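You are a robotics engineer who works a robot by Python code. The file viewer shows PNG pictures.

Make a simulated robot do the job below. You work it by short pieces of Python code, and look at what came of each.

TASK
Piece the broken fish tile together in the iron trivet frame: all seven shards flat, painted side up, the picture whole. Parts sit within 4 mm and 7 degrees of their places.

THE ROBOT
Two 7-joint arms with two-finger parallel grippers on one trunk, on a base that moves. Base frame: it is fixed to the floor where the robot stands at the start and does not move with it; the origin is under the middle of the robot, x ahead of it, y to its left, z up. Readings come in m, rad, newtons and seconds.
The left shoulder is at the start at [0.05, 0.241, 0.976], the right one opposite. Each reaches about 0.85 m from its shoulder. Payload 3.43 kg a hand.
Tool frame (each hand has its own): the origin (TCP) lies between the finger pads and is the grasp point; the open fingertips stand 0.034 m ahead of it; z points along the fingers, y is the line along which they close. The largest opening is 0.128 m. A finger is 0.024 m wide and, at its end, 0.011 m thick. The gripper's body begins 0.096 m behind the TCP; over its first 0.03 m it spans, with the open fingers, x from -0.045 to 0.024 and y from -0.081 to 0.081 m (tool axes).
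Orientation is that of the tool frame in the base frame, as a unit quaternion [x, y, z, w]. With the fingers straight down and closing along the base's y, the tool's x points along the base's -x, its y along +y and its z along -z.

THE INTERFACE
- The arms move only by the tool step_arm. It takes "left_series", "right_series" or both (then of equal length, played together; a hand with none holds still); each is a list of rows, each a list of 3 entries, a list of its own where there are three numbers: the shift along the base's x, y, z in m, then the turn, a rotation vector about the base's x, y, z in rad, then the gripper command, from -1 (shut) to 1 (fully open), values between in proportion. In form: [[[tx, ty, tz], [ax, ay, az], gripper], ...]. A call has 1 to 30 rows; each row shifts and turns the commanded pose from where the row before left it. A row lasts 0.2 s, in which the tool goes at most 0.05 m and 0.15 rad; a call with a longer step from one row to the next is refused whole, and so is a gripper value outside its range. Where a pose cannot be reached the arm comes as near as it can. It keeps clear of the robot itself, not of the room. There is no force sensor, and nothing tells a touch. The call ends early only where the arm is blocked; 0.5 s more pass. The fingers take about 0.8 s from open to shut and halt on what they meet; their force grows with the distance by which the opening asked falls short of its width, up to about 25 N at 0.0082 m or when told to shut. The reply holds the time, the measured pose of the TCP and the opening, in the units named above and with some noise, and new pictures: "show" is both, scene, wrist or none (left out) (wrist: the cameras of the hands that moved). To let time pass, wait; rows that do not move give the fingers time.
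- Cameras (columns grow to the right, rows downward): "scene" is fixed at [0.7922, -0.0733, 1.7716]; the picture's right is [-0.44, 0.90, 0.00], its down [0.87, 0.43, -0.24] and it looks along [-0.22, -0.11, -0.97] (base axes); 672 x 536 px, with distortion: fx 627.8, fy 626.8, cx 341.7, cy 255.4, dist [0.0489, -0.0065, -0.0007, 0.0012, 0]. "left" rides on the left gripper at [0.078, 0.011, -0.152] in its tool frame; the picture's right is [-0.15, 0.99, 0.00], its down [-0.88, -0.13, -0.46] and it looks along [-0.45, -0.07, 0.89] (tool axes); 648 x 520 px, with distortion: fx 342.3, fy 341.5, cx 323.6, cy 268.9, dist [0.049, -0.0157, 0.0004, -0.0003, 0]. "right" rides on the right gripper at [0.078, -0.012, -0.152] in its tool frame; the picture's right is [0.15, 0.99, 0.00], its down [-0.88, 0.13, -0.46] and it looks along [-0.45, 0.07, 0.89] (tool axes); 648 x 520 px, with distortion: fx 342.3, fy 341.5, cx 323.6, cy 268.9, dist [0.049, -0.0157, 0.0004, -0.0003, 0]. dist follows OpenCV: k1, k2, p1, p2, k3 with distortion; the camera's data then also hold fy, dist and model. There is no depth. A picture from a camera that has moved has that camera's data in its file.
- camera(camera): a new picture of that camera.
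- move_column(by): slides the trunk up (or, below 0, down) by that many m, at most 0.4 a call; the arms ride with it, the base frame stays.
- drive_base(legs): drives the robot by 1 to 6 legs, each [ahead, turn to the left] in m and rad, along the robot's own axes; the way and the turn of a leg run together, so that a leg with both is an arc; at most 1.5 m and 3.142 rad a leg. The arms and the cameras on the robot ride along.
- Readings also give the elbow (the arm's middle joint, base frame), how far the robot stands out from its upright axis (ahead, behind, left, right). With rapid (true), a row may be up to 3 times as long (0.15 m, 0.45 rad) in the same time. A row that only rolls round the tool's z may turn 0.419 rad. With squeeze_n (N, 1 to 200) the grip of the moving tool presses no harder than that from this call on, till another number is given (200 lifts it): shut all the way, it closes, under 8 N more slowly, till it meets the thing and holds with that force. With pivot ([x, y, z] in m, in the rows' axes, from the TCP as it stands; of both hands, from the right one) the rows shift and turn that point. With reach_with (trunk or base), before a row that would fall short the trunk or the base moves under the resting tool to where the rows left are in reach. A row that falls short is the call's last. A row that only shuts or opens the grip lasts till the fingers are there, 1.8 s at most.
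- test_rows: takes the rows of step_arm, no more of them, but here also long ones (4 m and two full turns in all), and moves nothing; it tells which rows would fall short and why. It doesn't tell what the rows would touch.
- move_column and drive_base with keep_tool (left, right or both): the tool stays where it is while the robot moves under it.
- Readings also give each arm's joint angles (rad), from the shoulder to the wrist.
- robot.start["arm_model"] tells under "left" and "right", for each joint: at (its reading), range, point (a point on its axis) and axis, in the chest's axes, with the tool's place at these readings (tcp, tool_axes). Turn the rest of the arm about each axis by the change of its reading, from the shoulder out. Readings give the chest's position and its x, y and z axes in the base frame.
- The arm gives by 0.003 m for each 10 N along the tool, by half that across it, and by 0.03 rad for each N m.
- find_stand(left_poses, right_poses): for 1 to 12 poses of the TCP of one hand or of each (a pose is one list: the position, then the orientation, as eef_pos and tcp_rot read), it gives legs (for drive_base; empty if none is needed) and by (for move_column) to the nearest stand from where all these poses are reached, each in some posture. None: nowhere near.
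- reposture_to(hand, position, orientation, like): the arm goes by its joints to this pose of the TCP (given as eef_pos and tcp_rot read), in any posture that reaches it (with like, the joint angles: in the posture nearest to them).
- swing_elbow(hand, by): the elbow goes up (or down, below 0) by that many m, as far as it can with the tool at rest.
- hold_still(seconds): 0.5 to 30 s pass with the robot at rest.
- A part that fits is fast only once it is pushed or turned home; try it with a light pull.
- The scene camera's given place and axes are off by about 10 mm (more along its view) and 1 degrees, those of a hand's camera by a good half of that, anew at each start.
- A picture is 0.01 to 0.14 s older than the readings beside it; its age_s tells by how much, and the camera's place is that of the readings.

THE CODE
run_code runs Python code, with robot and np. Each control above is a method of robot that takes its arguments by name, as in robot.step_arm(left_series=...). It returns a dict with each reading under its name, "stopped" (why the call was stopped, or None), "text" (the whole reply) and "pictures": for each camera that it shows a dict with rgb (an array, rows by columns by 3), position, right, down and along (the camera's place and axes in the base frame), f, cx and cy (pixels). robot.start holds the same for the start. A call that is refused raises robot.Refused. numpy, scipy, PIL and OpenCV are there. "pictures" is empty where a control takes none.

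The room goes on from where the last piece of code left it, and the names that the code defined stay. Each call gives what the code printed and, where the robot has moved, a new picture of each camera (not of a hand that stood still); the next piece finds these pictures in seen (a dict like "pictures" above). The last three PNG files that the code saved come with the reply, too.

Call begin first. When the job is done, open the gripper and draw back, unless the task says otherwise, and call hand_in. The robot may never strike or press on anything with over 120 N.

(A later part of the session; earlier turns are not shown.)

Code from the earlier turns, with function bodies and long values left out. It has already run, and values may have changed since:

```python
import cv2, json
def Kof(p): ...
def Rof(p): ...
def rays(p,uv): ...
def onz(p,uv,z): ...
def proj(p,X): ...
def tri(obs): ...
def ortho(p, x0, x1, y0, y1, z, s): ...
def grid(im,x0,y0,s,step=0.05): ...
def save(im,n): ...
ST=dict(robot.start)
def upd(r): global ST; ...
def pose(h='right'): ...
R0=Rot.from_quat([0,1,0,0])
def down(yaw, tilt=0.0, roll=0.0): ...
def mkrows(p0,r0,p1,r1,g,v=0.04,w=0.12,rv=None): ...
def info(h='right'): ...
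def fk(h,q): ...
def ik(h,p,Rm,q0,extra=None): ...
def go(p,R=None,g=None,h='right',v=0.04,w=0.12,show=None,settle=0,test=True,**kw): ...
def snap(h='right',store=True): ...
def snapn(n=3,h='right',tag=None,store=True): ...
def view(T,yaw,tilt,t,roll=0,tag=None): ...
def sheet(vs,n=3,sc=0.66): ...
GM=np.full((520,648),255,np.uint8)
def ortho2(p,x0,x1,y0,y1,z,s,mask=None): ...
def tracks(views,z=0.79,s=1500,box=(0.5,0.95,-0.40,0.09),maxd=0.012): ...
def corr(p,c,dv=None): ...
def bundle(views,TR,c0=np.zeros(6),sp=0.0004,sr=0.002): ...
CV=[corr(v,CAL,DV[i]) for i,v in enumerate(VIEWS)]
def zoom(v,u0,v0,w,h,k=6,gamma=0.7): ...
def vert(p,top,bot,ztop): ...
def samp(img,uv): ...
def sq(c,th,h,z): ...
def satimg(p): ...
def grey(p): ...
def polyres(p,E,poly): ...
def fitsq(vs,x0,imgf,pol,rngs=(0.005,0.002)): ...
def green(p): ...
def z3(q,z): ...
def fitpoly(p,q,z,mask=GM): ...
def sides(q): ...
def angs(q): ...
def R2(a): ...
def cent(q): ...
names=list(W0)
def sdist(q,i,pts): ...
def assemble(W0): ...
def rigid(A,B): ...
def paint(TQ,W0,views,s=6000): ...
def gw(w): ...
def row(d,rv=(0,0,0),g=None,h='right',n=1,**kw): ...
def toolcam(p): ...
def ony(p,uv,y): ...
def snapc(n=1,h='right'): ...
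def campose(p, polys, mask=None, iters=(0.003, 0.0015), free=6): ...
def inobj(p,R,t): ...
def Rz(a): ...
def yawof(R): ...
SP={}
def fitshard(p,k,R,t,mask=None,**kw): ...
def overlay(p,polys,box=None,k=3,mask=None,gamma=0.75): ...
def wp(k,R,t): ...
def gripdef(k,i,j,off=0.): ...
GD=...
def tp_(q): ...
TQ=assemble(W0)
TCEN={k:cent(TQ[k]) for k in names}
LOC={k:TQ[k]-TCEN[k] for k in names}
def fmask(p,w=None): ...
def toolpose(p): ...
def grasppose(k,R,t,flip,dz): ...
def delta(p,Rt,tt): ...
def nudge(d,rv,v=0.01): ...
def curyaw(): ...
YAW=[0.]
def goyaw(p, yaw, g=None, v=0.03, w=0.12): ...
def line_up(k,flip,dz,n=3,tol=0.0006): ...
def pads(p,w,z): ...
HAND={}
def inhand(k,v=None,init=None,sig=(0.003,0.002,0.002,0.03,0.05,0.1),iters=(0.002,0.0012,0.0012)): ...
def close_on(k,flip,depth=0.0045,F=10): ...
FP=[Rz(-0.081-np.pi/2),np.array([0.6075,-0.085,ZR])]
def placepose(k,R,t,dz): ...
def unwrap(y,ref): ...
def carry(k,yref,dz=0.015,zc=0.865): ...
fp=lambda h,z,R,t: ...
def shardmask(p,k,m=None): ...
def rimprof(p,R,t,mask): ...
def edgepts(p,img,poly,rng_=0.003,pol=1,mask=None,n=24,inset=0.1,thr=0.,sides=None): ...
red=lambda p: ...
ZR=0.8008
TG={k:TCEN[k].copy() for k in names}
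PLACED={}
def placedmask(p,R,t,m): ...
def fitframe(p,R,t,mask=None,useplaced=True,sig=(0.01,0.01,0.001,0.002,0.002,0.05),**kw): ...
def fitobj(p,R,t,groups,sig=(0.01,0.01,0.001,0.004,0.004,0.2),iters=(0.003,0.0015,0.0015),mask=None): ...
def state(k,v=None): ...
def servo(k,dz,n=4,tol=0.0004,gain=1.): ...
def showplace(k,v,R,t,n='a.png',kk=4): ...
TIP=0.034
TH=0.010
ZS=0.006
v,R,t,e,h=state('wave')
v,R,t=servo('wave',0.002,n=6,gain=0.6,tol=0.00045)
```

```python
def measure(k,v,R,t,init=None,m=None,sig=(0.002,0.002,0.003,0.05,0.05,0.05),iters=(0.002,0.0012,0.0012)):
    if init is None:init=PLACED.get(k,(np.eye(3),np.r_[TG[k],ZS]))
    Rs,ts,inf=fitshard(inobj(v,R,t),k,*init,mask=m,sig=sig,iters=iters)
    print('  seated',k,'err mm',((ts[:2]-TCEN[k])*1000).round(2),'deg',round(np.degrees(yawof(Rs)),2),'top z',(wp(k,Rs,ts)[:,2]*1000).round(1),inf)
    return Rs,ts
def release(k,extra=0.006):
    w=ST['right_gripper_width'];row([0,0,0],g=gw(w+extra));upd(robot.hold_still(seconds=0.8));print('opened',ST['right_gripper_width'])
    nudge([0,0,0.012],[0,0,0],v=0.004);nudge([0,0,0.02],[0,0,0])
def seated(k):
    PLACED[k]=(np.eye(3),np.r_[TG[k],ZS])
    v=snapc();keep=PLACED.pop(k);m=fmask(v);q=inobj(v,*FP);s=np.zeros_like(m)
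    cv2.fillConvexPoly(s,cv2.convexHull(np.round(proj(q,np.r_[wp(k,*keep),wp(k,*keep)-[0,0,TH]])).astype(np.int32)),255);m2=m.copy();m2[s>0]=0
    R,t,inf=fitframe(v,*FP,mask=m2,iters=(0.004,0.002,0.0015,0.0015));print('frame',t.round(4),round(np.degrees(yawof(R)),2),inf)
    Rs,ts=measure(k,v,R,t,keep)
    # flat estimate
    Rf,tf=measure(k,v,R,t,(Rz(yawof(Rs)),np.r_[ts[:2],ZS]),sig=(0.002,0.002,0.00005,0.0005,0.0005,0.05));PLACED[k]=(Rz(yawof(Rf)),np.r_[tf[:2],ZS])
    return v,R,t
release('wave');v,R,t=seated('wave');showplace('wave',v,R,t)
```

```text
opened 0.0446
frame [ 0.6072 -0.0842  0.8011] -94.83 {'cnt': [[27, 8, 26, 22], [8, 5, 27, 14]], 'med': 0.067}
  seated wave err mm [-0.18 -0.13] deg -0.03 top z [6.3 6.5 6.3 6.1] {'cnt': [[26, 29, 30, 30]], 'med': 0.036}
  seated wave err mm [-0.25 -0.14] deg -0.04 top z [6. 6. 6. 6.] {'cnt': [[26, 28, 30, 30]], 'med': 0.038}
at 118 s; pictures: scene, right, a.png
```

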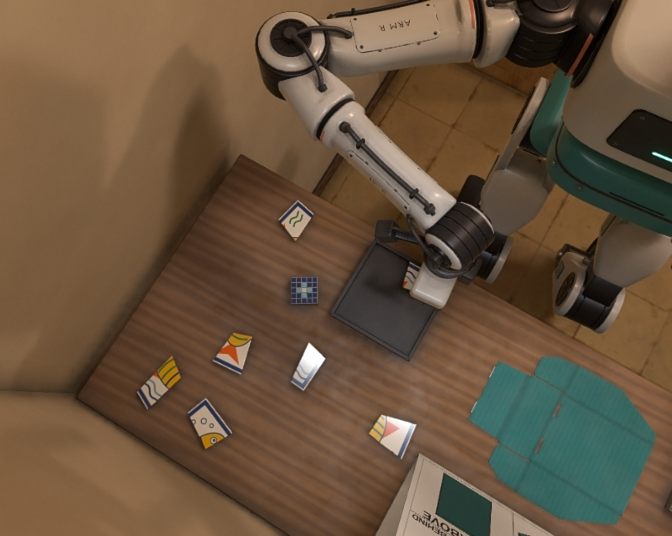

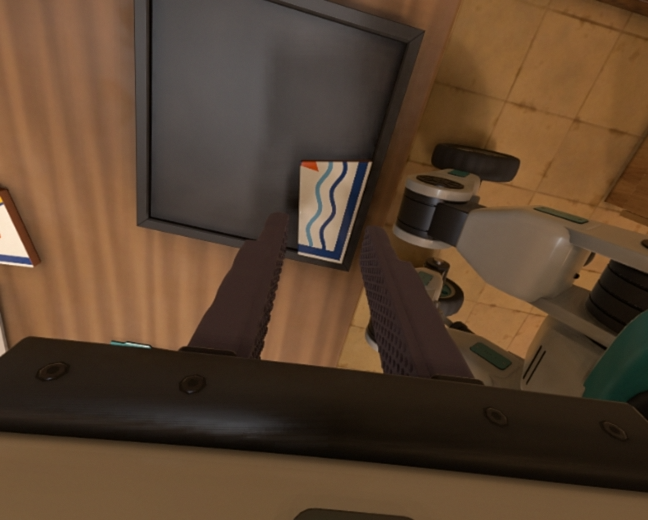

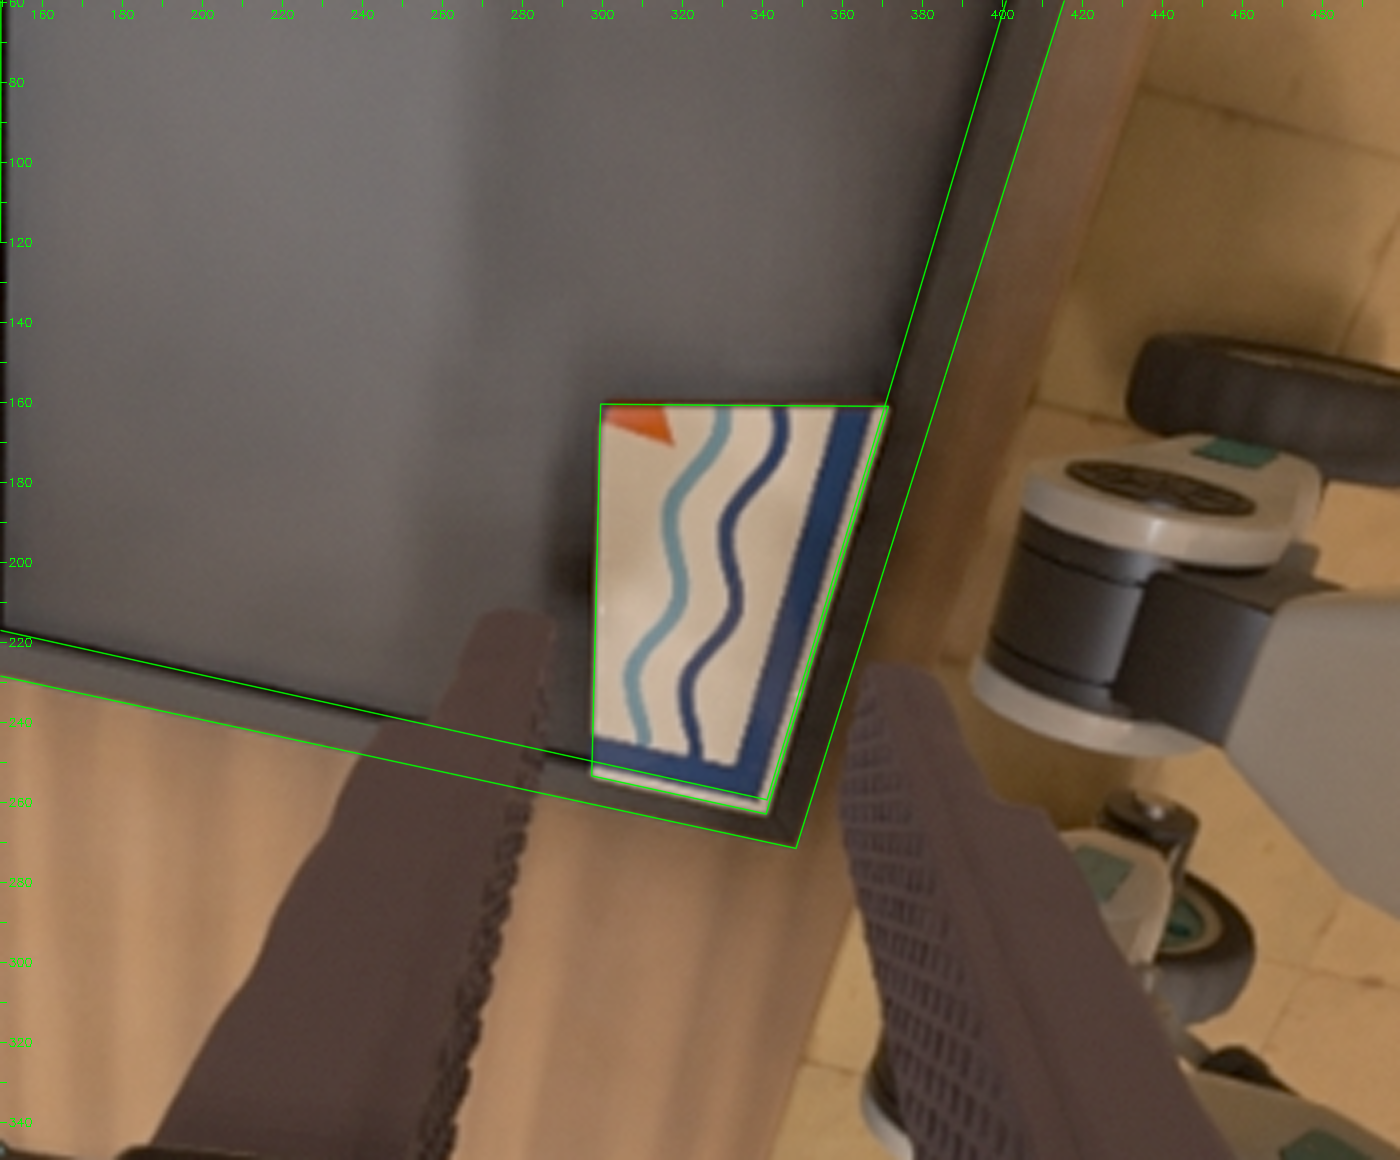

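```python
ZS=0.0062;PLACED['wave']=(PLACED['wave'][0],np.r_[PLACED['wave'][1][:2],ZS])
def elbowgap():
    e=ST['right_elbow'];return round(e[1]-0.06-(-0.404-0.085*e[0]),3)
goyaw([0.60,-0.10,0.88],np.radians(0),g=gw(GD['weed']['w']+0.016));info()
r=upd(robot.swing_elbow(hand='right',by=0.17));info();print(elbowgap())
k='weed';Rt,tt=grasppose(k,*SP[k],True,0.012);yw=yawof(Rt@R0.as_matrix().T);print(tt,np.degrees(yw))
p0=pose()[0];p1=np.r_[tt[:2],0.88]
for i in range(1,6):
    goyaw(p0+(p1-p0)*i/5,yw*i/5);print(ST['right_elbow'],elbowgap(),ST['right_joint angles'])
    if elbowgap()<0.025: break
```

```text
right t 122.0 p [ 0.5992 -0.0986  0.8812] eul [0.23 0.23 0.  ] w 0.0673 elbow [0.4124, -0.3355, 1.112] q [1.639, 1.122, -1.593, 2.098, 1.618, -1.59, 0.969] out [0.434, 0.28, 0.395, 0.574]
right t 123.6 p [ 0.5983 -0.0978  0.8797] eul [ 0.23  0.11 -0.11] w 0.0673 elbow [0.4114, -0.2994, 1.2429] q [2.402, 0.885, -2.541, 2.1, 1.897, -1.121, 0.88] out [0.434, 0.28, 0.395, 0.548]
0.08
[ 0.54574232 -0.29621337  0.836     ] -111.81449562333057
[0.3792, -0.3403, 1.1864] 0.036 [2.292, 1.143, -2.367, 2.11, 1.752, -1.326, 1.223]
[0.3412, -0.3603, 1.1403] 0.013 [2.124, 1.339, -2.135, 2.11, 1.667, -1.491, 1.506]
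at 126 s; pictures: scene, right
```

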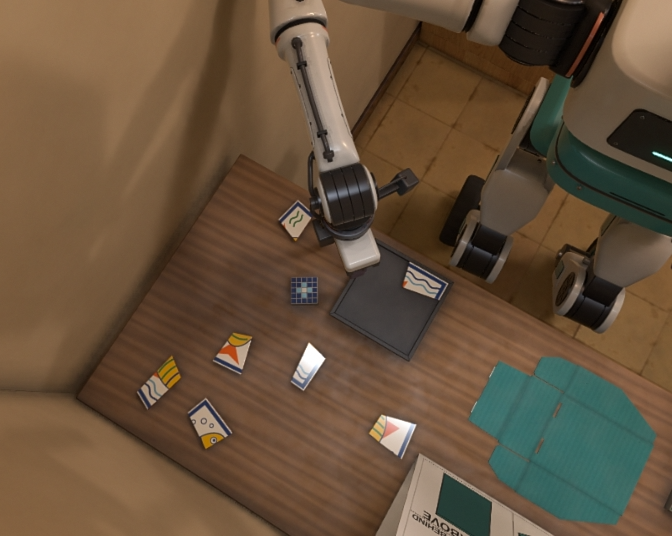

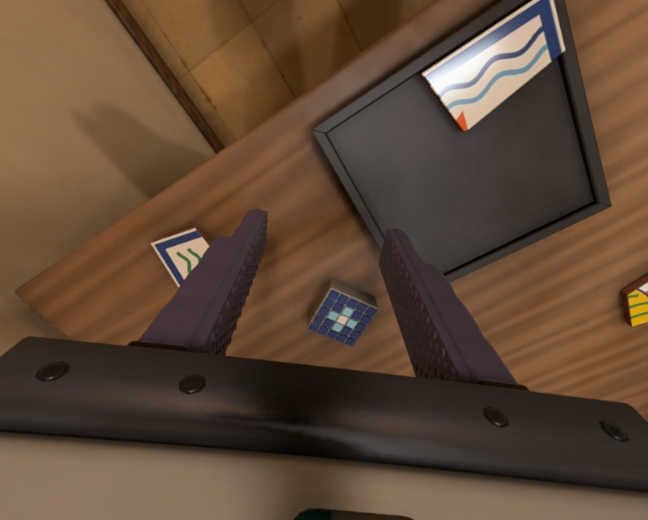

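```python
goyaw([0.62,-0.14,0.88],np.radians(-40));print(ST['right_elbow'],elbowgap())
r=upd(robot.drive_base(legs=[[0,0.45]],keep_tool='right'));info();print(elbowgap(),ST['robot x, y, heading'],r['stopped'])
p0=pose()[0];p1=np.r_[tt[:2],0.88];y0=YAW[0]
for i in range(1,6):
    goyaw(p0+(p1-p0)*i/5,y0+(yw-y0)*i/5);print(ST['right_elbow'],elbowgap(),ST['right_joint angles'])
    if elbowgap()<0.025: break
```

```text
[0.3972, -0.3341, 1.1618] 0.044
right t 131.8 p [ 0.6192 -0.1401  0.8813] eul [-39.99  -0.23  -0.28] w 0.0673 elbow [0.3966, -0.3183, 1.0227] q [2.189, 2.046, -1.932, 2.307, 1.497, -1.901, 1.443] out [0.35, 0.28, 0.395, 0.586]
0.059 [0.2148, 0.175, 0.447] None
[0.3586, -0.3248, 1.0405] 0.05 [1.969, 2.136, -1.744, 2.299, 1.522, -1.834, 1.573]
[0.3201, -0.3271, 1.0713] 0.044 [1.759, 2.234, -1.621, 2.269, 1.553, -1.716, 1.684]
[0.2928, -0.3198, 1.0778] 0.049 [1.651, 2.318, -1.506, 2.234, 1.602, -1.703, 1.812]
[0.2652, -0.3162, 1.0803] 0.05 [1.635, 2.403, -1.506, 2.18, 1.595, -1.686, 1.922]
[0.2467, -0.307, 1.0793] 0.058 [1.653, 2.459, -1.518, 2.115, 1.574, -1.693, 2.053]
at 137 s; pictures: scene, right, left
```

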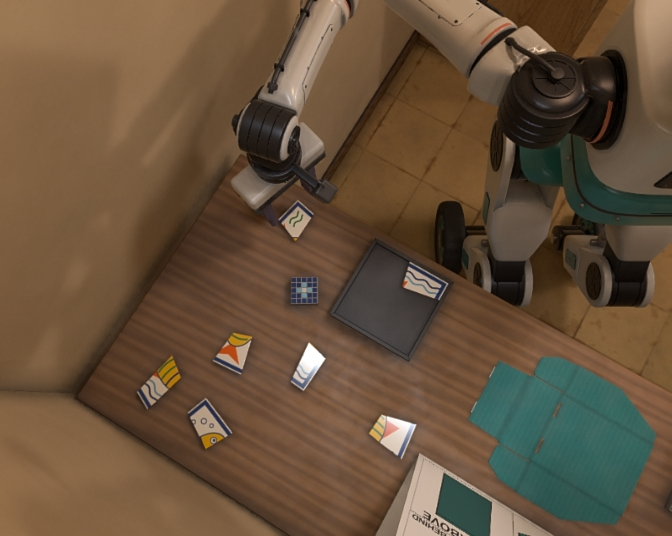

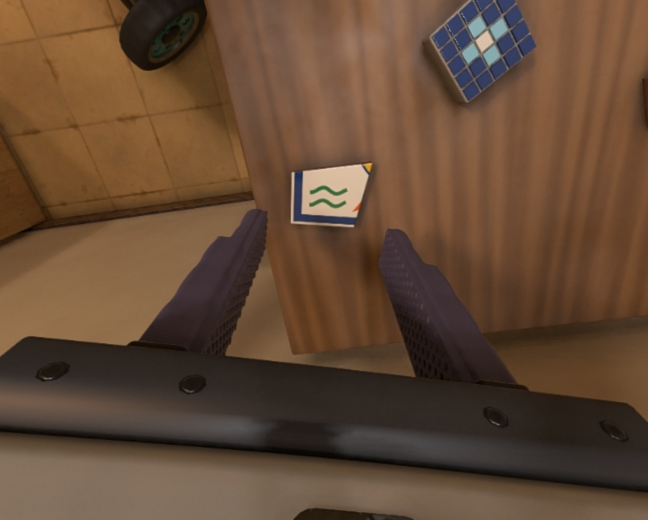

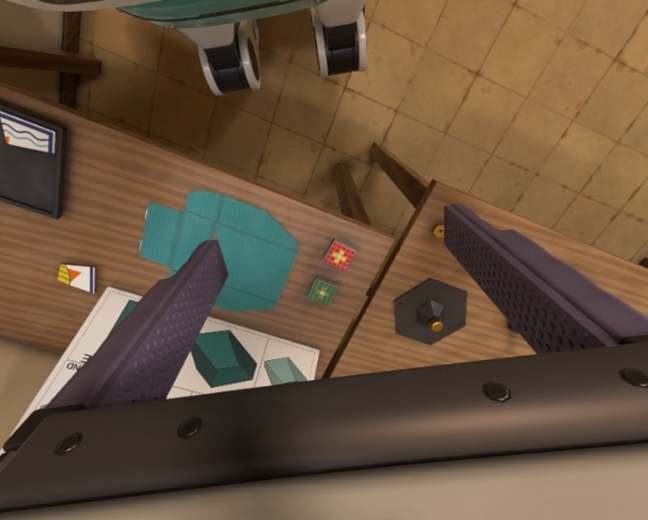

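```python
goyaw(tt,yw,v=0.015);print(elbowgap())
v,R,t=line_up('weed',True,0.010,n=2)
v=close_on('weed',True,depth=0.0055)
row([0,0,0.01],n=3);row([0,0,0],n=2);v=inhand('weed');info()
save(overlay(toolcam(v),[wp('weed',*HAND['weed'])],k=5),'a.png')
```

```text
0.058
weed t [ 0.5504 -0.2884  0.79  ] {'cnt': [[30, 24, 26, 30]], 'med': 0.043} d [ 0.7  0.4 -2.1] rv [0.004 0.003 0.002]
weed t [ 0.5503 -0.2866  0.7884] {'cnt': [[30, 21, 27, 30]], 'med': 0.048} d [ 0.4 -0.3 -1.6] rv [-0.001 -0.004  0.001]
weed t [ 0.5508 -0.2874  0.7897] {'cnt': [[30, 22, 26, 30]], 'med': 0.055} d [ 1.1 -0.2  0.1] rv [ 0.001 -0.007  0.003]
weed t [ 0.551  -0.2871  0.7886] {'cnt': [[30, 23, 26, 30]], 'med': 0.046} d [ 0.   0.2 -0.1] rv [-0.003  0.003  0.002]
 before [ 9.54  1.63 28.68] -4.83
 in hand weed t [ 9.44  1.4  28.7 ] tilt [0.0091 0.008 ] yaw -4.58 {'cnt': [[29, 14, 26, 8]], 'med': 0.035} w 0.0503
 in hand weed t [ 9.43  1.41 28.73] tilt [0.009 0.008] yaw -4.58 {'cnt': [[28, 14, 26, 6]], 'med': 0.031} w 0.0503
right t 144.7 p [ 0.5469 -0.2951  0.8282] eul [-1.116e+02  1.600e-01 -3.000e-02] w 0.0503 elbow [0.2464, -0.3068, 1.0725] q [1.693, 2.473, -1.723, 2.114, 1.452, -1.553, 2.044] out [0.35, 0.28, 0.396, 0.634]
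at 145 s; pictures: scene, right, a.png
```

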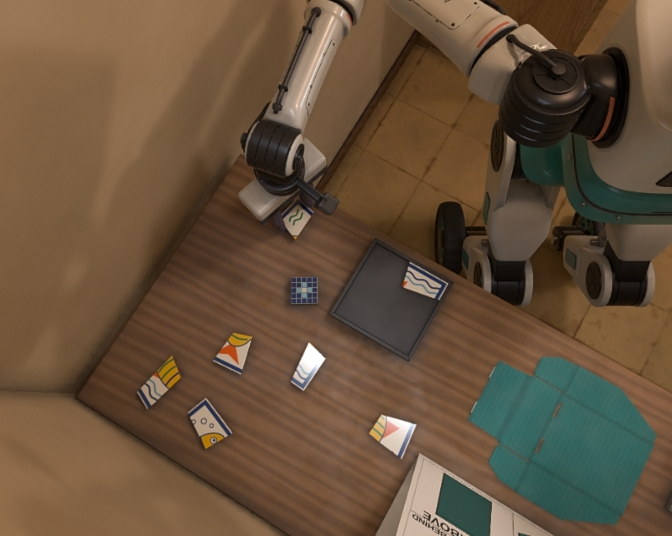

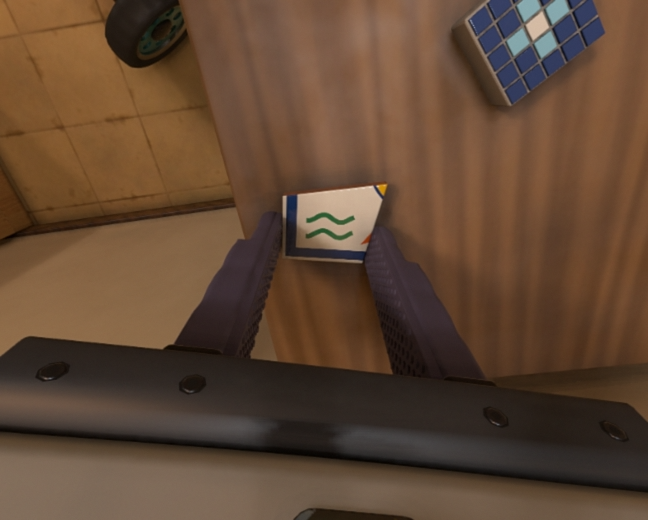

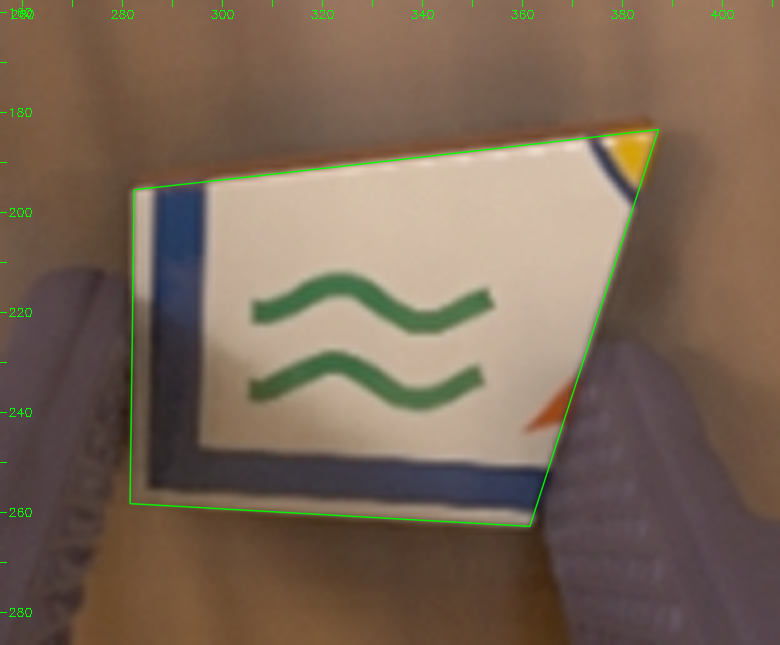

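```python
def refit(k,v,apply=False):
    q=inobj(toolcam(v),*HAND[k]);m=255-cv2.erode(255-fmask(v),np.ones((7,7),np.uint8))
    q2,n,e=fitpoly(q,LOC[k],0,mask=m);print('refit',n,((q2-LOC[k])*1000).round(2).tolist())
    if apply: LOC[k]=q2
refit('weed',v)
def carry(k,yref,dz=0.015,zc=0.868):
    Rt,tt=placepose(k,*FP,dz);yw=unwrap(yawof(Rt@R0.as_matrix().T),np.radians(yref));print('to',tt.round(4),np.degrees(yw))
    p=pose()[0];p0=np.array([p[0],p[1],zc]);goyaw(p0,YAW[0],v=0.015);p1=np.array([tt[0],tt[1],zc]);y0=YAW[0]
    for i in range(1,4):
        goyaw(p0+(p1-p0)*i/3,y0+(yw-y0)*i/3,v=0.02,w=0.1);print(' elbow',elbowgap(),ST['right_joint angles'])
        assert elbowgap()>0.015
    goyaw(tt,yw,v=0.01);row([0,0,0],n=2)
carry('weed',81)
v,R,t=servo('weed',0.008,n=3,gain=0.9,tol=0.0006);showplace('weed',v,R,t);refit('weed',v)
```

```text
refit [29 18 27 10] [[0.04, -0.2], [-0.01, 0.04], [-0.04, 0.02], [0.03, 0.03]]
to [ 0.6541 -0.0346  0.8506] 80.54539457511147
 elbow 0.047 [1.642, 2.26, -1.567, 2.285, 1.571, -1.649, 1.306]
 elbow 0.052 [1.609, 1.96, -1.546, 2.335, 1.606, -1.627, 0.534]
 elbow 0.09 [1.539, 1.614, -1.491, 2.279, 1.606, -1.607, -0.293]
 in hand weed t [ 9.39  1.49 28.56] tilt [ 0.0008 -0.0073] yaw -4.91 {'cnt': [[30, 14, 26, 12]], 'med': 0.035} w 0.0503
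 frame [ 0.6062 -0.0859  0.8011] -95.13 {'cnt': [[7, 0, 18, 9], [14, 0, 0, 2], [25, 26, 30, 19]], 'med': 0.131}
 err mm [-1.89 -0.15] deg 0.5 corner max 2.12 above seat [16.1 16.3 16.1 15.9] tips above rim [16.9 16.8]
 in hand weed t [ 9.4   1.48 28.5 ] tilt [ 0.0055 -0.0083] yaw -4.88 {'cnt': [[30, 14, 26, 12]], 'med': 0.031} w 0.0503
 frame [ 0.6086 -0.0853  0.7994] -95.3 {'cnt': [[6, 0, 20, 8], [13, 0, 0, 3], [26, 26, 30, 20]], 'med': 0.096}
 err mm [-0.07  0.74] deg 0.02 corner max 0.74 above seat [9.  9.1 9.  8.9] tips above rim [9.8 9.4]
 in hand weed t [ 9.43  1.48 28.45] tilt [ 0.0037 -0.0071] yaw -4.89 {'cnt': [[30, 14, 26, 12]], 'med': 0.034} w 0.0503
 frame [ 0.607  -0.0848  0.8005] -95.29 {'cnt': [[7, 0, 18, 8], [14, 0, 0, 3], [26, 25, 30, 20]], 'med': 0.104}
 err mm [-1.01  0.11] deg 0.05 corner max 1.04 above seat [7.7 7.8 7.8 7.8] tips above rim [8.5 8.1]
refit [30 16 30 14] [[0.02, 0.02], [-0.01, 0.18], [0.05, -0.07], [-0.07, -0.03]]
at 157 s; pictures: scene, right, a.png
```

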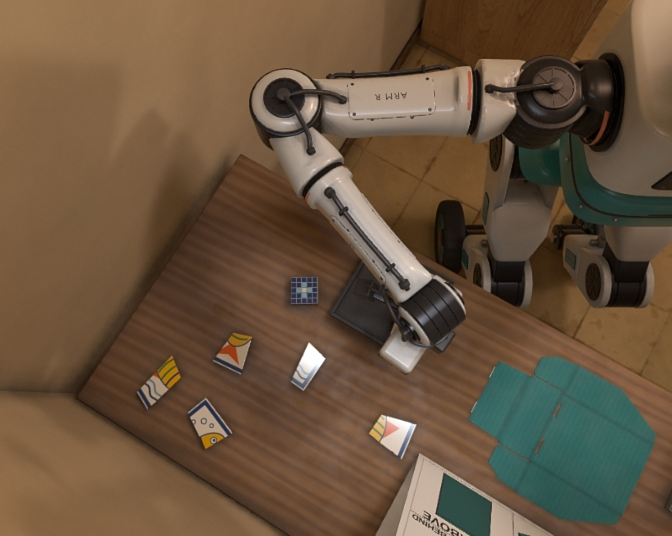

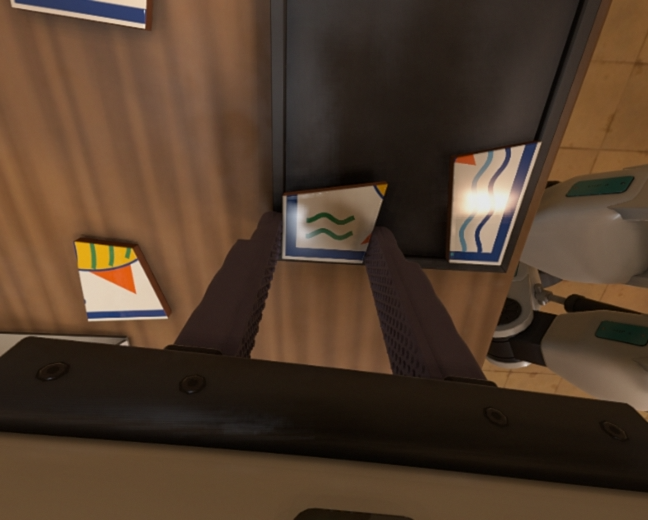

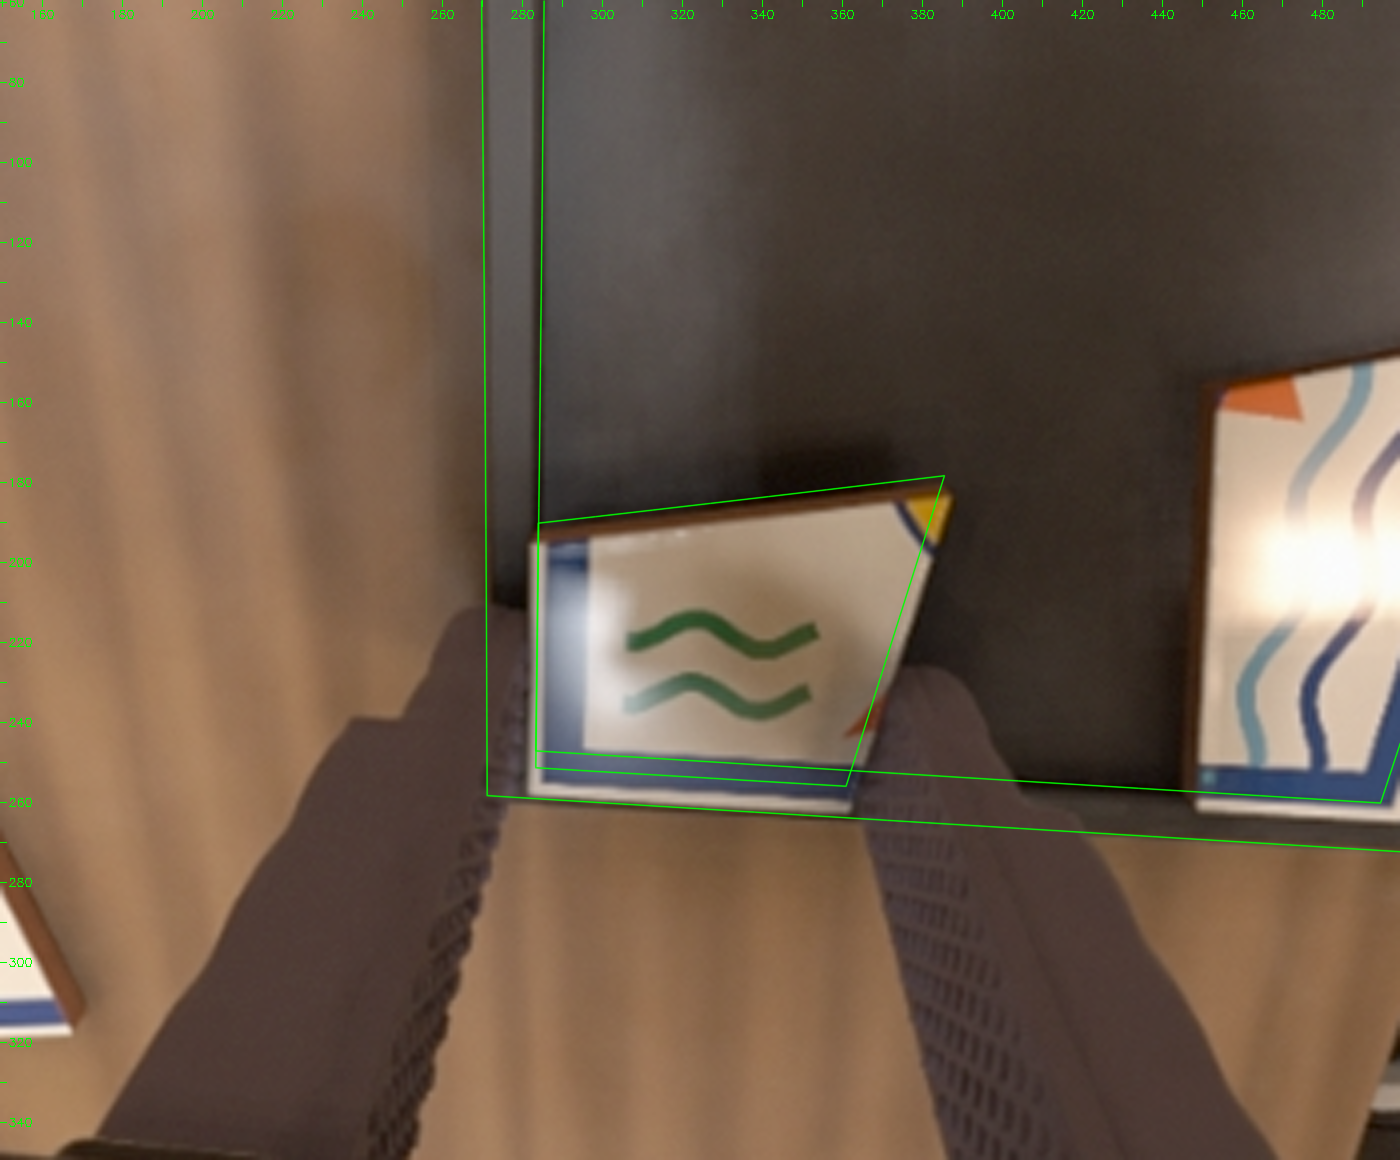

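```python
def fval(tn): return np.interp(tn,[-0.5,-0.2,0.05,0.17,0.3,0.5,0.9,1.1,1.5],[68.45,68.35,67.62,67.35,66.8,66.15,65.1,64.45,63.2])/1000
HO=0.0746
def fitframe(p,R,t,mask=None,useplaced=False,sig=(0.01,0.01,0.001,0.002,0.002,0.05),**kw):
    if mask is None: mask=fmask(p)
    c=inobj(p,R,t)['position'];o=sq([0,0],0,HO,0);dd=[-c[1],c[0],c[1],-c[0]]
    sil=[k for k in range(4) if dd[k]<HO+0.004];non=[k for k in range(4) if k not in sil]
    h=[fval((0.068-d)/c[2]) for d in dd]
    vp=np.array([[-h[3],-h[0],0],[h[1],-h[0],0],[h[1],h[2],0],[-h[3],h[2],0]])
    m2=placedmask(p,R,t,mask)
    g=[(o,satimg(p),1,0.35,sil,0.004,m2)]
    if non:g.append((o,grey(p),-1,0.5,non,0.002,m2))
    g.append((vp,grey(p),0,4,None,0.0025,m2))
    if useplaced:
        for k,(Rk,tk) in PLACED.items(): g.append((wp(k,Rk,tk),green(p),-1,1.5,None,0.0012,mask))
    return fitobj(p,R,t,g,sig=sig,**kw)
v,R,t,e,h=state('weed');print(R[:,2]);measure('wave',v,R,t);showplace('weed',v,R,t)
for i in (6,7,8):
    keep=dict(PLACED);PLACED.clear();R_,t_,inf=fitframe(CV[i],FP[0],np.array([0.6325,-0.0979,ZR]),mask=GM,iters=(0.004,0.002,0.0015));PLACED.update(keep);print(t_,np.degrees(yawof(R_)),inf)
```

```text
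in hand weed t [ 9.42  1.48 28.47] tilt [ 0.0045 -0.0069] yaw -4.88 {'cnt': [[30, 15, 26, 12]], 'med': 0.03} w 0.0503
 frame [ 0.6068 -0.0846  0.8013] -94.98 {'cnt': [[29, 0, 21, 9], [14, 0, 21, 3]], 'med': 0.054}
 err mm [-0.66  0.61] deg -0.26 corner max 0.79 above seat [6.7 6.8 6.9 6.8] tips above rim [7.5 7.2]
[ 7.50259275e-04 -8.75501061e-05  9.99999715e-01]
  seated wave err mm [-0.5   0.13] deg -0.04 top z [4.7 4.7 5.  5. ] {'cnt': [[27, 28, 30, 30]], 'med': 0.044}
[ 0.63243423 -0.09780858  0.80107701] -94.61633123557475 {'cnt': [[30, 20, 29, 30], [30, 20, 30, 24]], 'med': 0.085}
[ 0.63249722 -0.09788628  0.80131579] -94.6417759250049 {'cnt': [[30, 25, 22, 30], [30, 29, 25, 30]], 'med': 0.083}
[ 0.63258593 -0.0979656   0.80069253] -94.62926465004023 {'cnt': [[30, 30, 21, 30], [30, 30, 29, 30]], 'med': 0.072}
at 157 s; pictures: a.png
```

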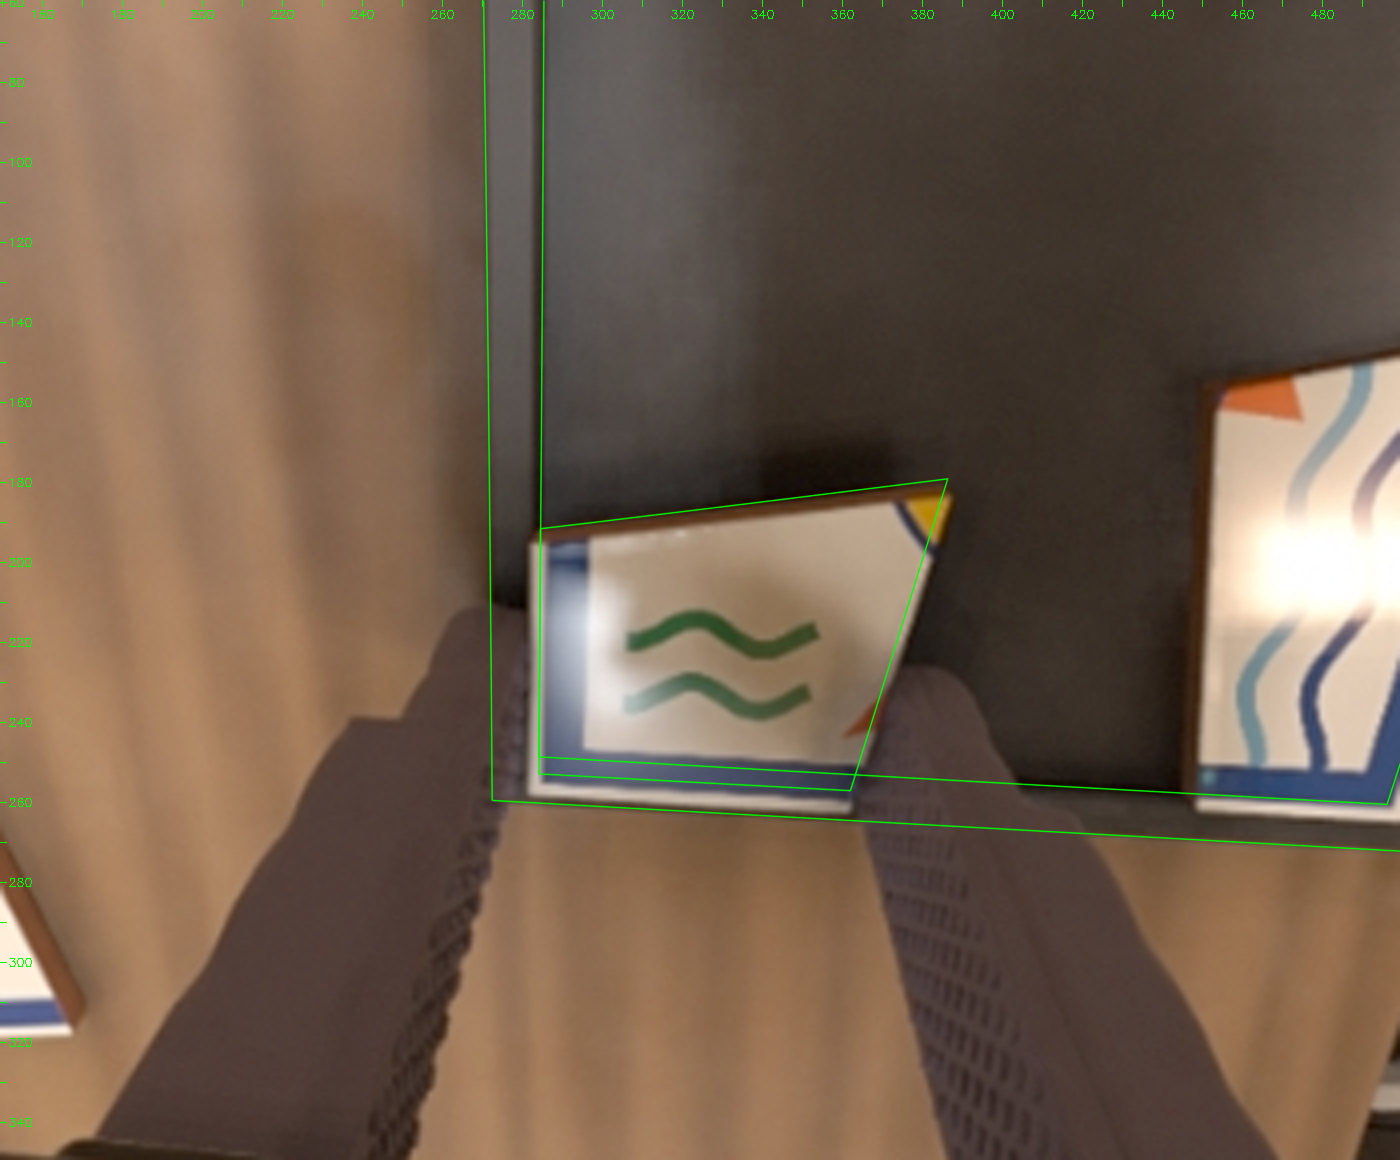

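```python
def lower(k,inward,dz_hover,dz_end,tol=0.00045,n=7):
    TG[k]=TCEN[k]+np.array(inward)
    v,R,t=servo(k,dz_hover,n=4,gain=0.7,tol=0.0005)
    v,R,t=servo(k,dz_end+0.001,n=2,gain=1.0,tol=0.0005)
    TG[k]=TCEN[k].copy()
    return servo(k,dz_end,n=n,gain=0.55,tol=tol)
v,R,t=lower('weed',[0.0007,-0.0007],0.0065,0.001)
```

```text
in hand weed t [ 9.42  1.48 28.47] tilt [ 0.0044 -0.0072] yaw -4.89 {'cnt': [[30, 14, 26, 12]], 'med': 0.036} w 0.0503
 frame [ 0.6068 -0.0846  0.8013] -94.99 {'cnt': [[29, 0, 20, 9], [14, 0, 21, 3]], 'med': 0.058}
 err mm [-1.36  1.29] deg -0.25 corner max 1.49 above seat [6.6 6.8 6.9 6.7] tips above rim [7.4 7.1]
 in hand weed t [ 9.43  1.47 28.41] tilt [ 0.0041 -0.01  ] yaw -4.92 {'cnt': [[30, 15, 26, 12]], 'med': 0.034} w 0.0503
 frame [ 0.608  -0.0855  0.8008] -95.02 {'cnt': [[29, 0, 21, 9], [14, 0, 21, 3]], 'med': 0.05}
 err mm [-0.09  0.3 ] deg -0.19 corner max 0.37 above seat [6.6 6.5 6.3 6.4] tips above rim [7.4 6.7]
 in hand weed t [ 9.43  1.47 28.42] tilt [ 0.0045 -0.0094] yaw -4.91 {'cnt': [[30, 14, 26, 12]], 'med': 0.033} w 0.0503
 frame [ 0.608  -0.0854  0.8008] -94.99 {'cnt': [[29, 0, 21, 9], [14, 0, 21, 1]], 'med': 0.049}
 err mm [-0.02  0.32] deg -0.24 corner max 0.41 above seat [6.6 6.5 6.3 6.5] tips above rim [7.4 6.7]
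 in hand weed t [ 9.48  1.44 28.31] tilt [ 0.0033 -0.0066] yaw -4.86 {'cnt': [[30, 15, 26, 12]], 'med': 0.036} w 0.0503
 frame [ 0.6079 -0.0848  0.8017] -94.97 {'cnt': [[29, 0, 20, 20], [14, 0, 20, 2]], 'med': 0.049}
 err mm [0.38 0.05] deg 0.21 corner max 0.49 above seat [1.8 2.  2.2 1.9] tips above rim [2.4 2.3]
 in hand weed t [ 9.48  1.45 28.29] tilt [ 0.0034 -0.0075] yaw -4.89 {'cnt': [[30, 15, 26, 12]], 'med': 0.032} w 0.0503
 frame [ 0.6079 -0.0847  0.8016] -94.94 {'cnt': [[29, 0, 20, 20], [14, 0, 20, 2]], 'med': 0.047}
 err mm [ 1.15 -0.6 ] deg 0.2 corner max 1.25 above seat [1.9 2.2 2.3 1.9] tips above rim [2.5 2.4]
 in hand weed t [ 9.47  1.44 28.34] tilt [ 0.0041 -0.0065] yaw -4.86 {'cnt': [[30, 15, 26, 12]], 'med': 0.035} w 0.0503
 frame [ 0.6079 -0.0848  0.8017] -94.95 {'cnt': [[29, 0, 20, 20], [14, 0, 21, 1]], 'med': 0.045}
 err mm [ 0.97 -0.56] deg 0.19 corner max 1.07 above seat [2.1 2.3 2.4 2.2] tips above rim [2.8 2.6]
 in hand weed t [ 9.48  1.45 28.34] tilt [ 0.0041 -0.0061] yaw -4.83 {'cnt': [[30, 15, 26, 11]], 'med': 0.034} w 0.0503
 frame [ 0.6057 -0.0848  0.8015] -94.89 {'cnt': [[29, 0, 20, 20], [14, 0, 20, 2]], 'med': 0.042}
 err mm [ 1.06 -0.49] deg 0.15 corner max 1.13 above seat [1.2 0.8 0.9 1.4] tips above rim [1.9 0.9]
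 in hand weed t [ 9.49  1.44 28.3 ] tilt [ 0.003  -0.0072] yaw -4.88 {'cnt': [[30, 14, 26, 12]], 'med': 0.035} w 0.0503
 frame [ 0.6064 -0.0852  0.8012] -94.89 {'cnt': [[29, 0, 20, 20], [14, 0, 20, 0]], 'med': 0.051}
 err mm [-0.37 -0.33] deg -0.27 corner max 0.51 above seat [1.1 1.  0.9 1. ] tips above rim [1.7 1.2]
 in hand weed t [ 9.5   1.44 28.28] tilt [ 0.0033 -0.0039] yaw -4.81 {'cnt': [[30, 16, 26, 9]], 'med': 0.037} w 0.0503
 frame [ 0.6073 -0.0849  0.8015] -94.91 {'cnt': [[29, 0, 20, 20], [14, 0, 20, 2]], 'med': 0.051}
 err mm [-0.29 -0.22] deg 0.11 corner max 0.35 above seat [1.  1.  1.1 1. ] tips above rim [1.5 1.3]
at 162 s; pictures: scene, right
```

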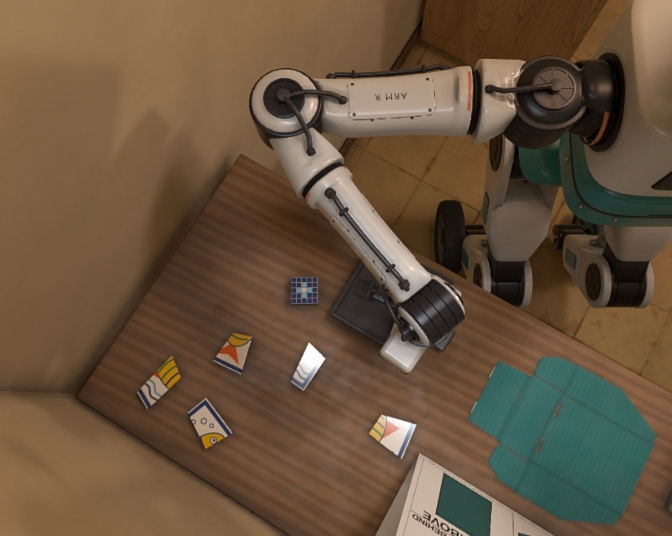

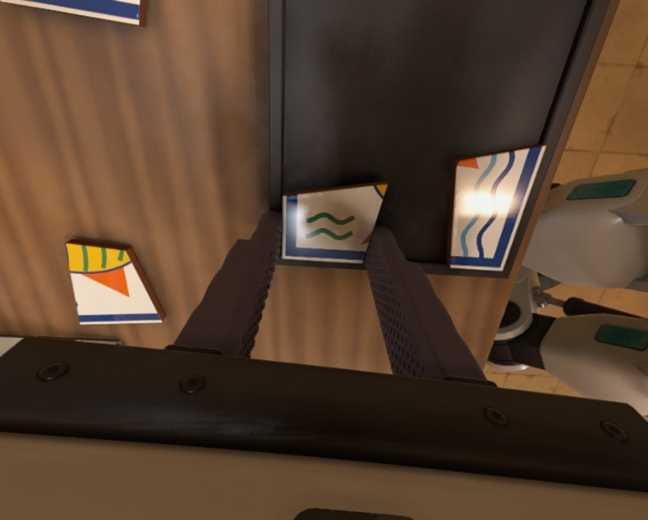

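```python
release('weed');v,R,t=seated('weed');measure('wave',v,R,t)
def topview(v,R,t,s=5000,n='a.png',draw=True):
    N=int(0.17*s);U,V=np.meshgrid((np.arange(N)-N/2)/s,-(np.arange(N)-N/2)/s)
    uv=proj(inobj(v,R,t),np.c_[U.ravel(),V.ravel(),np.full(U.size,ZS)]).astype(np.float32)
    im=cv2.remap(v['rgb'],uv[:,0].reshape(N,N),uv[:,1].reshape(N,N),cv2.INTER_CUBIC);im=(255*(im/255.)**0.8).astype(np.uint8)
    if draw:
        for k in names: cv2.polylines(im,[np.round(np.c_[TQ[k][:,0]*s+N/2,N/2-TQ[k][:,1]*s]*16).astype(np.int32)],True,(0,255,0),1,cv2.LINE_AA,4)
    if n: save(im,n)
    return im
def survey(yaw,dist=0.07,off=0.02,z=None,update=False):
    Rr=down(np.radians(yaw));p=FP[1]-Rr.apply([off,0,dist]);goyaw(p,np.radians(yaw),g=1.0);row([0,0,0],n=2)
    v=snapc(2);R,t,inf=fitframe(v,*FP,iters=(0.004,0.002,0.0015,0.0015));print('frame',t.round(4),round(np.degrees(yawof(R)),2),inf)
    FP[0]=Rz(yawof(R));FP[1]=np.r_[t[:2],ZR]
    for k in PLACED:
        Rs,ts=measure(k,v,R,t)
    return v,R,t
v,R,t=survey(30,0.075,0.03);topview(v,R,t);print(elbowgap())
```

```text
opened 0.0566
frame [ 0.6066 -0.085   0.8021] -94.89 {'cnt': [[30, 0, 24, 21], [14, 0, 22, 3]], 'med': 0.063}
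  seated weed err mm [-0.12 -0.36] deg -0.01 top z [4.5 4.5 4.4 4.5] {'cnt': [[30, 27, 26, 30]], 'med': 0.046}
  seated weed err mm [ 0.45 -0.46] deg -0.16 top z [6.2 6.2 6.2 6.2] {'cnt': [[30, 5, 26, 30]], 'med': 0.131}
  seated wave err mm [-0.42  0.46] deg 0.17 top z [5.6 5.6 5.4 5.4] {'cnt': [[27, 27, 30, 30]], 'med': 0.045}
frame [ 0.6076 -0.0858  0.8008] -94.88 {'cnt': [[25, 25, 26, 30], [12, 25, 20, 11]], 'med': 0.056}
  seated wave err mm [-0.08  0.04] deg 0.13 top z [6.4 6.  5.8 6.1] {'cnt': [[28, 29, 30, 30]], 'med': 0.04}
  seated weed err mm [ 0.43 -0.79] deg 0.07 top z [5.5 6.  6.  5.4] {'cnt': [[30, 25, 29, 30]], 'med': 0.056}
0.069
at 169 s; pictures: scene, right, a.png
```

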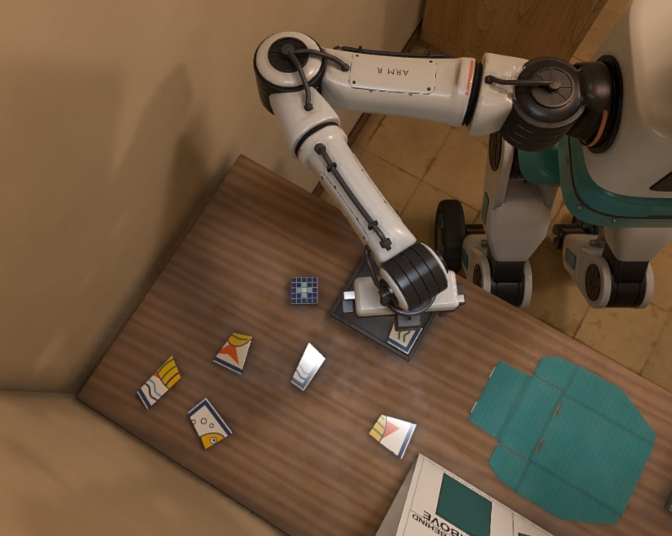

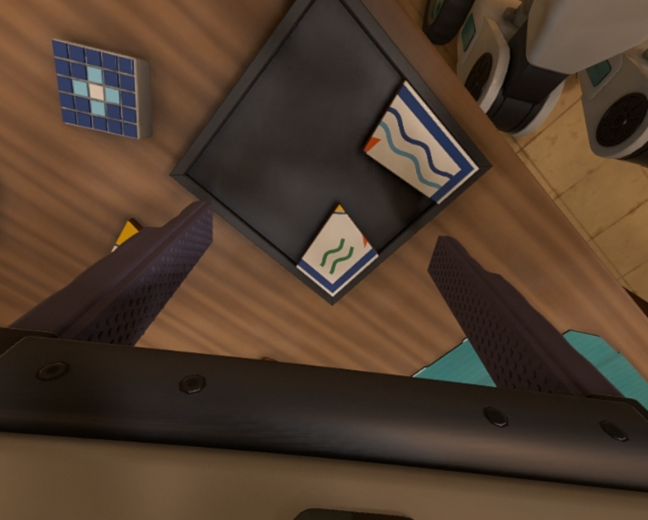

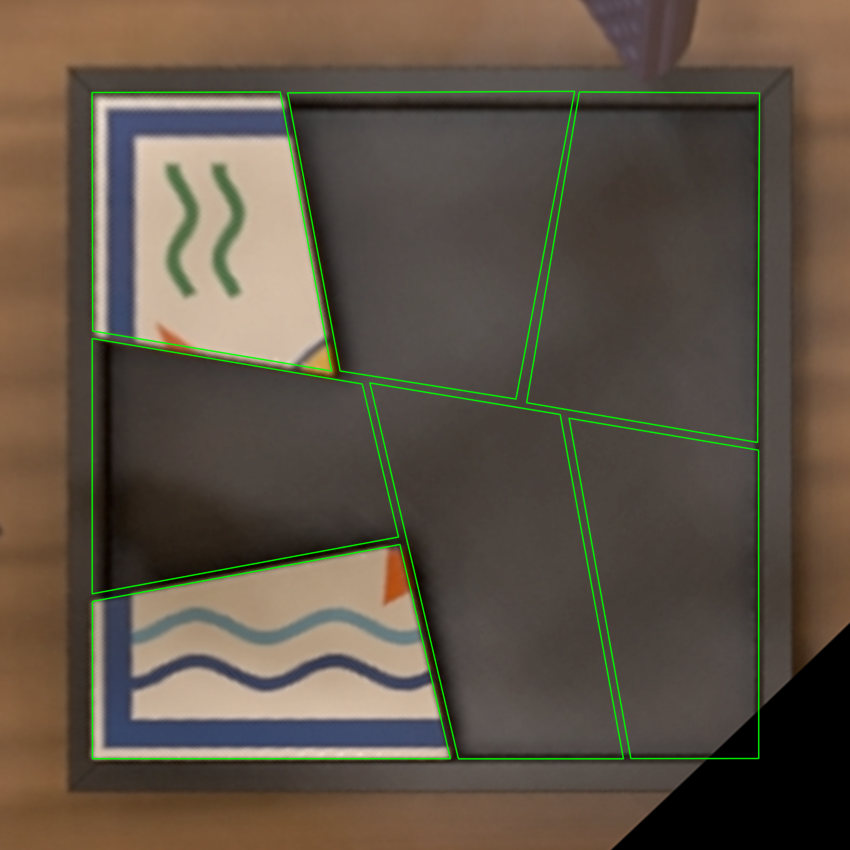

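```python
PLACED['weed']=(Rz(0.),np.r_[TCEN['weed']+[0.00045,-0.00055],ZS]);PLACED['wave']=(Rz(0.001),np.r_[TCEN['wave']+[-0.00015,0.],ZS])
goyaw([0.74,-0.16,0.89],np.radians(-29),g=gw(GD['head']['w']+0.014))
r=upd(robot.drive_base(legs=[[0,-0.25],[0.085,0]],keep_tool='right'));info();print(elbowgap(),ST['robot x, y, heading'],r['stopped'])
k='head';Rt,tt=grasppose(k,*SP[k],True,0.012);yw=yawof(Rt@R0.as_matrix().T);print(tt,np.degrees(yw))
goyaw([tt[0]-0.05,tt[1],0.86],yw);info();print(elbowgap())
v=snapc()
for k in ('head','belly','tail'):
    R,t,inf=fitshard(v,k,*SP[k],sig=(0.01,0.01,0.001,0.002,0.002,0.2));print(k,t,SP[k][1],inf)
o,_=ortho2(v,0.8,1.05,-0.5,-0.1,0.780,2500);save(grid((255*(o/255)**0.7).astype(np.uint8),0.8,-0.5,2500,0.025),'b.png')
```

```text
right t 175.7 p [ 0.7386 -0.1628  0.8903] eul [-29.07  -0.06  -0.22] w 0.0808 elbow [0.4919, -0.3292, 1.096] q [1.428, 1.506, -1.335, 1.965, 1.595, -1.663, 1.161] out [0.426, 0.28, 0.395, 0.609]
0.057 [0.2961, 0.1959, 0.194] None
[ 0.91678576 -0.26690176  0.836     ] -29.2467291859828
right t 177.4 p [ 0.8668 -0.2649  0.8592] eul [-29.07   0.05  -0.25] w 0.0808 elbow [0.5681, -0.2917, 1.082] q [1.391, 1.222, -1.325, 1.183, 1.484, -1.621, 0.653] out [0.532, 0.28, 0.395, 0.625]
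0.101
head [ 0.90875457 -0.25951448  0.78994255] [ 0.90940419 -0.26063984  0.79      ] {'cnt': [[30, 22, 8, 27]], 'med': 0.079}
belly [ 0.88825978 -0.36023982  0.78973898] [ 0.88895639 -0.36111817  0.79      ] {'cnt': [[2, 17, 13, 5]], 'med': 0.038}
tail [ 0.79403927 -0.27543326  0.78976459] [ 0.79487412 -0.27649801  0.79      ] {'cnt': [[24, 30, 26, 30]], 'med': 0.032}
at 177 s; pictures: scene, right, left, b.png
```

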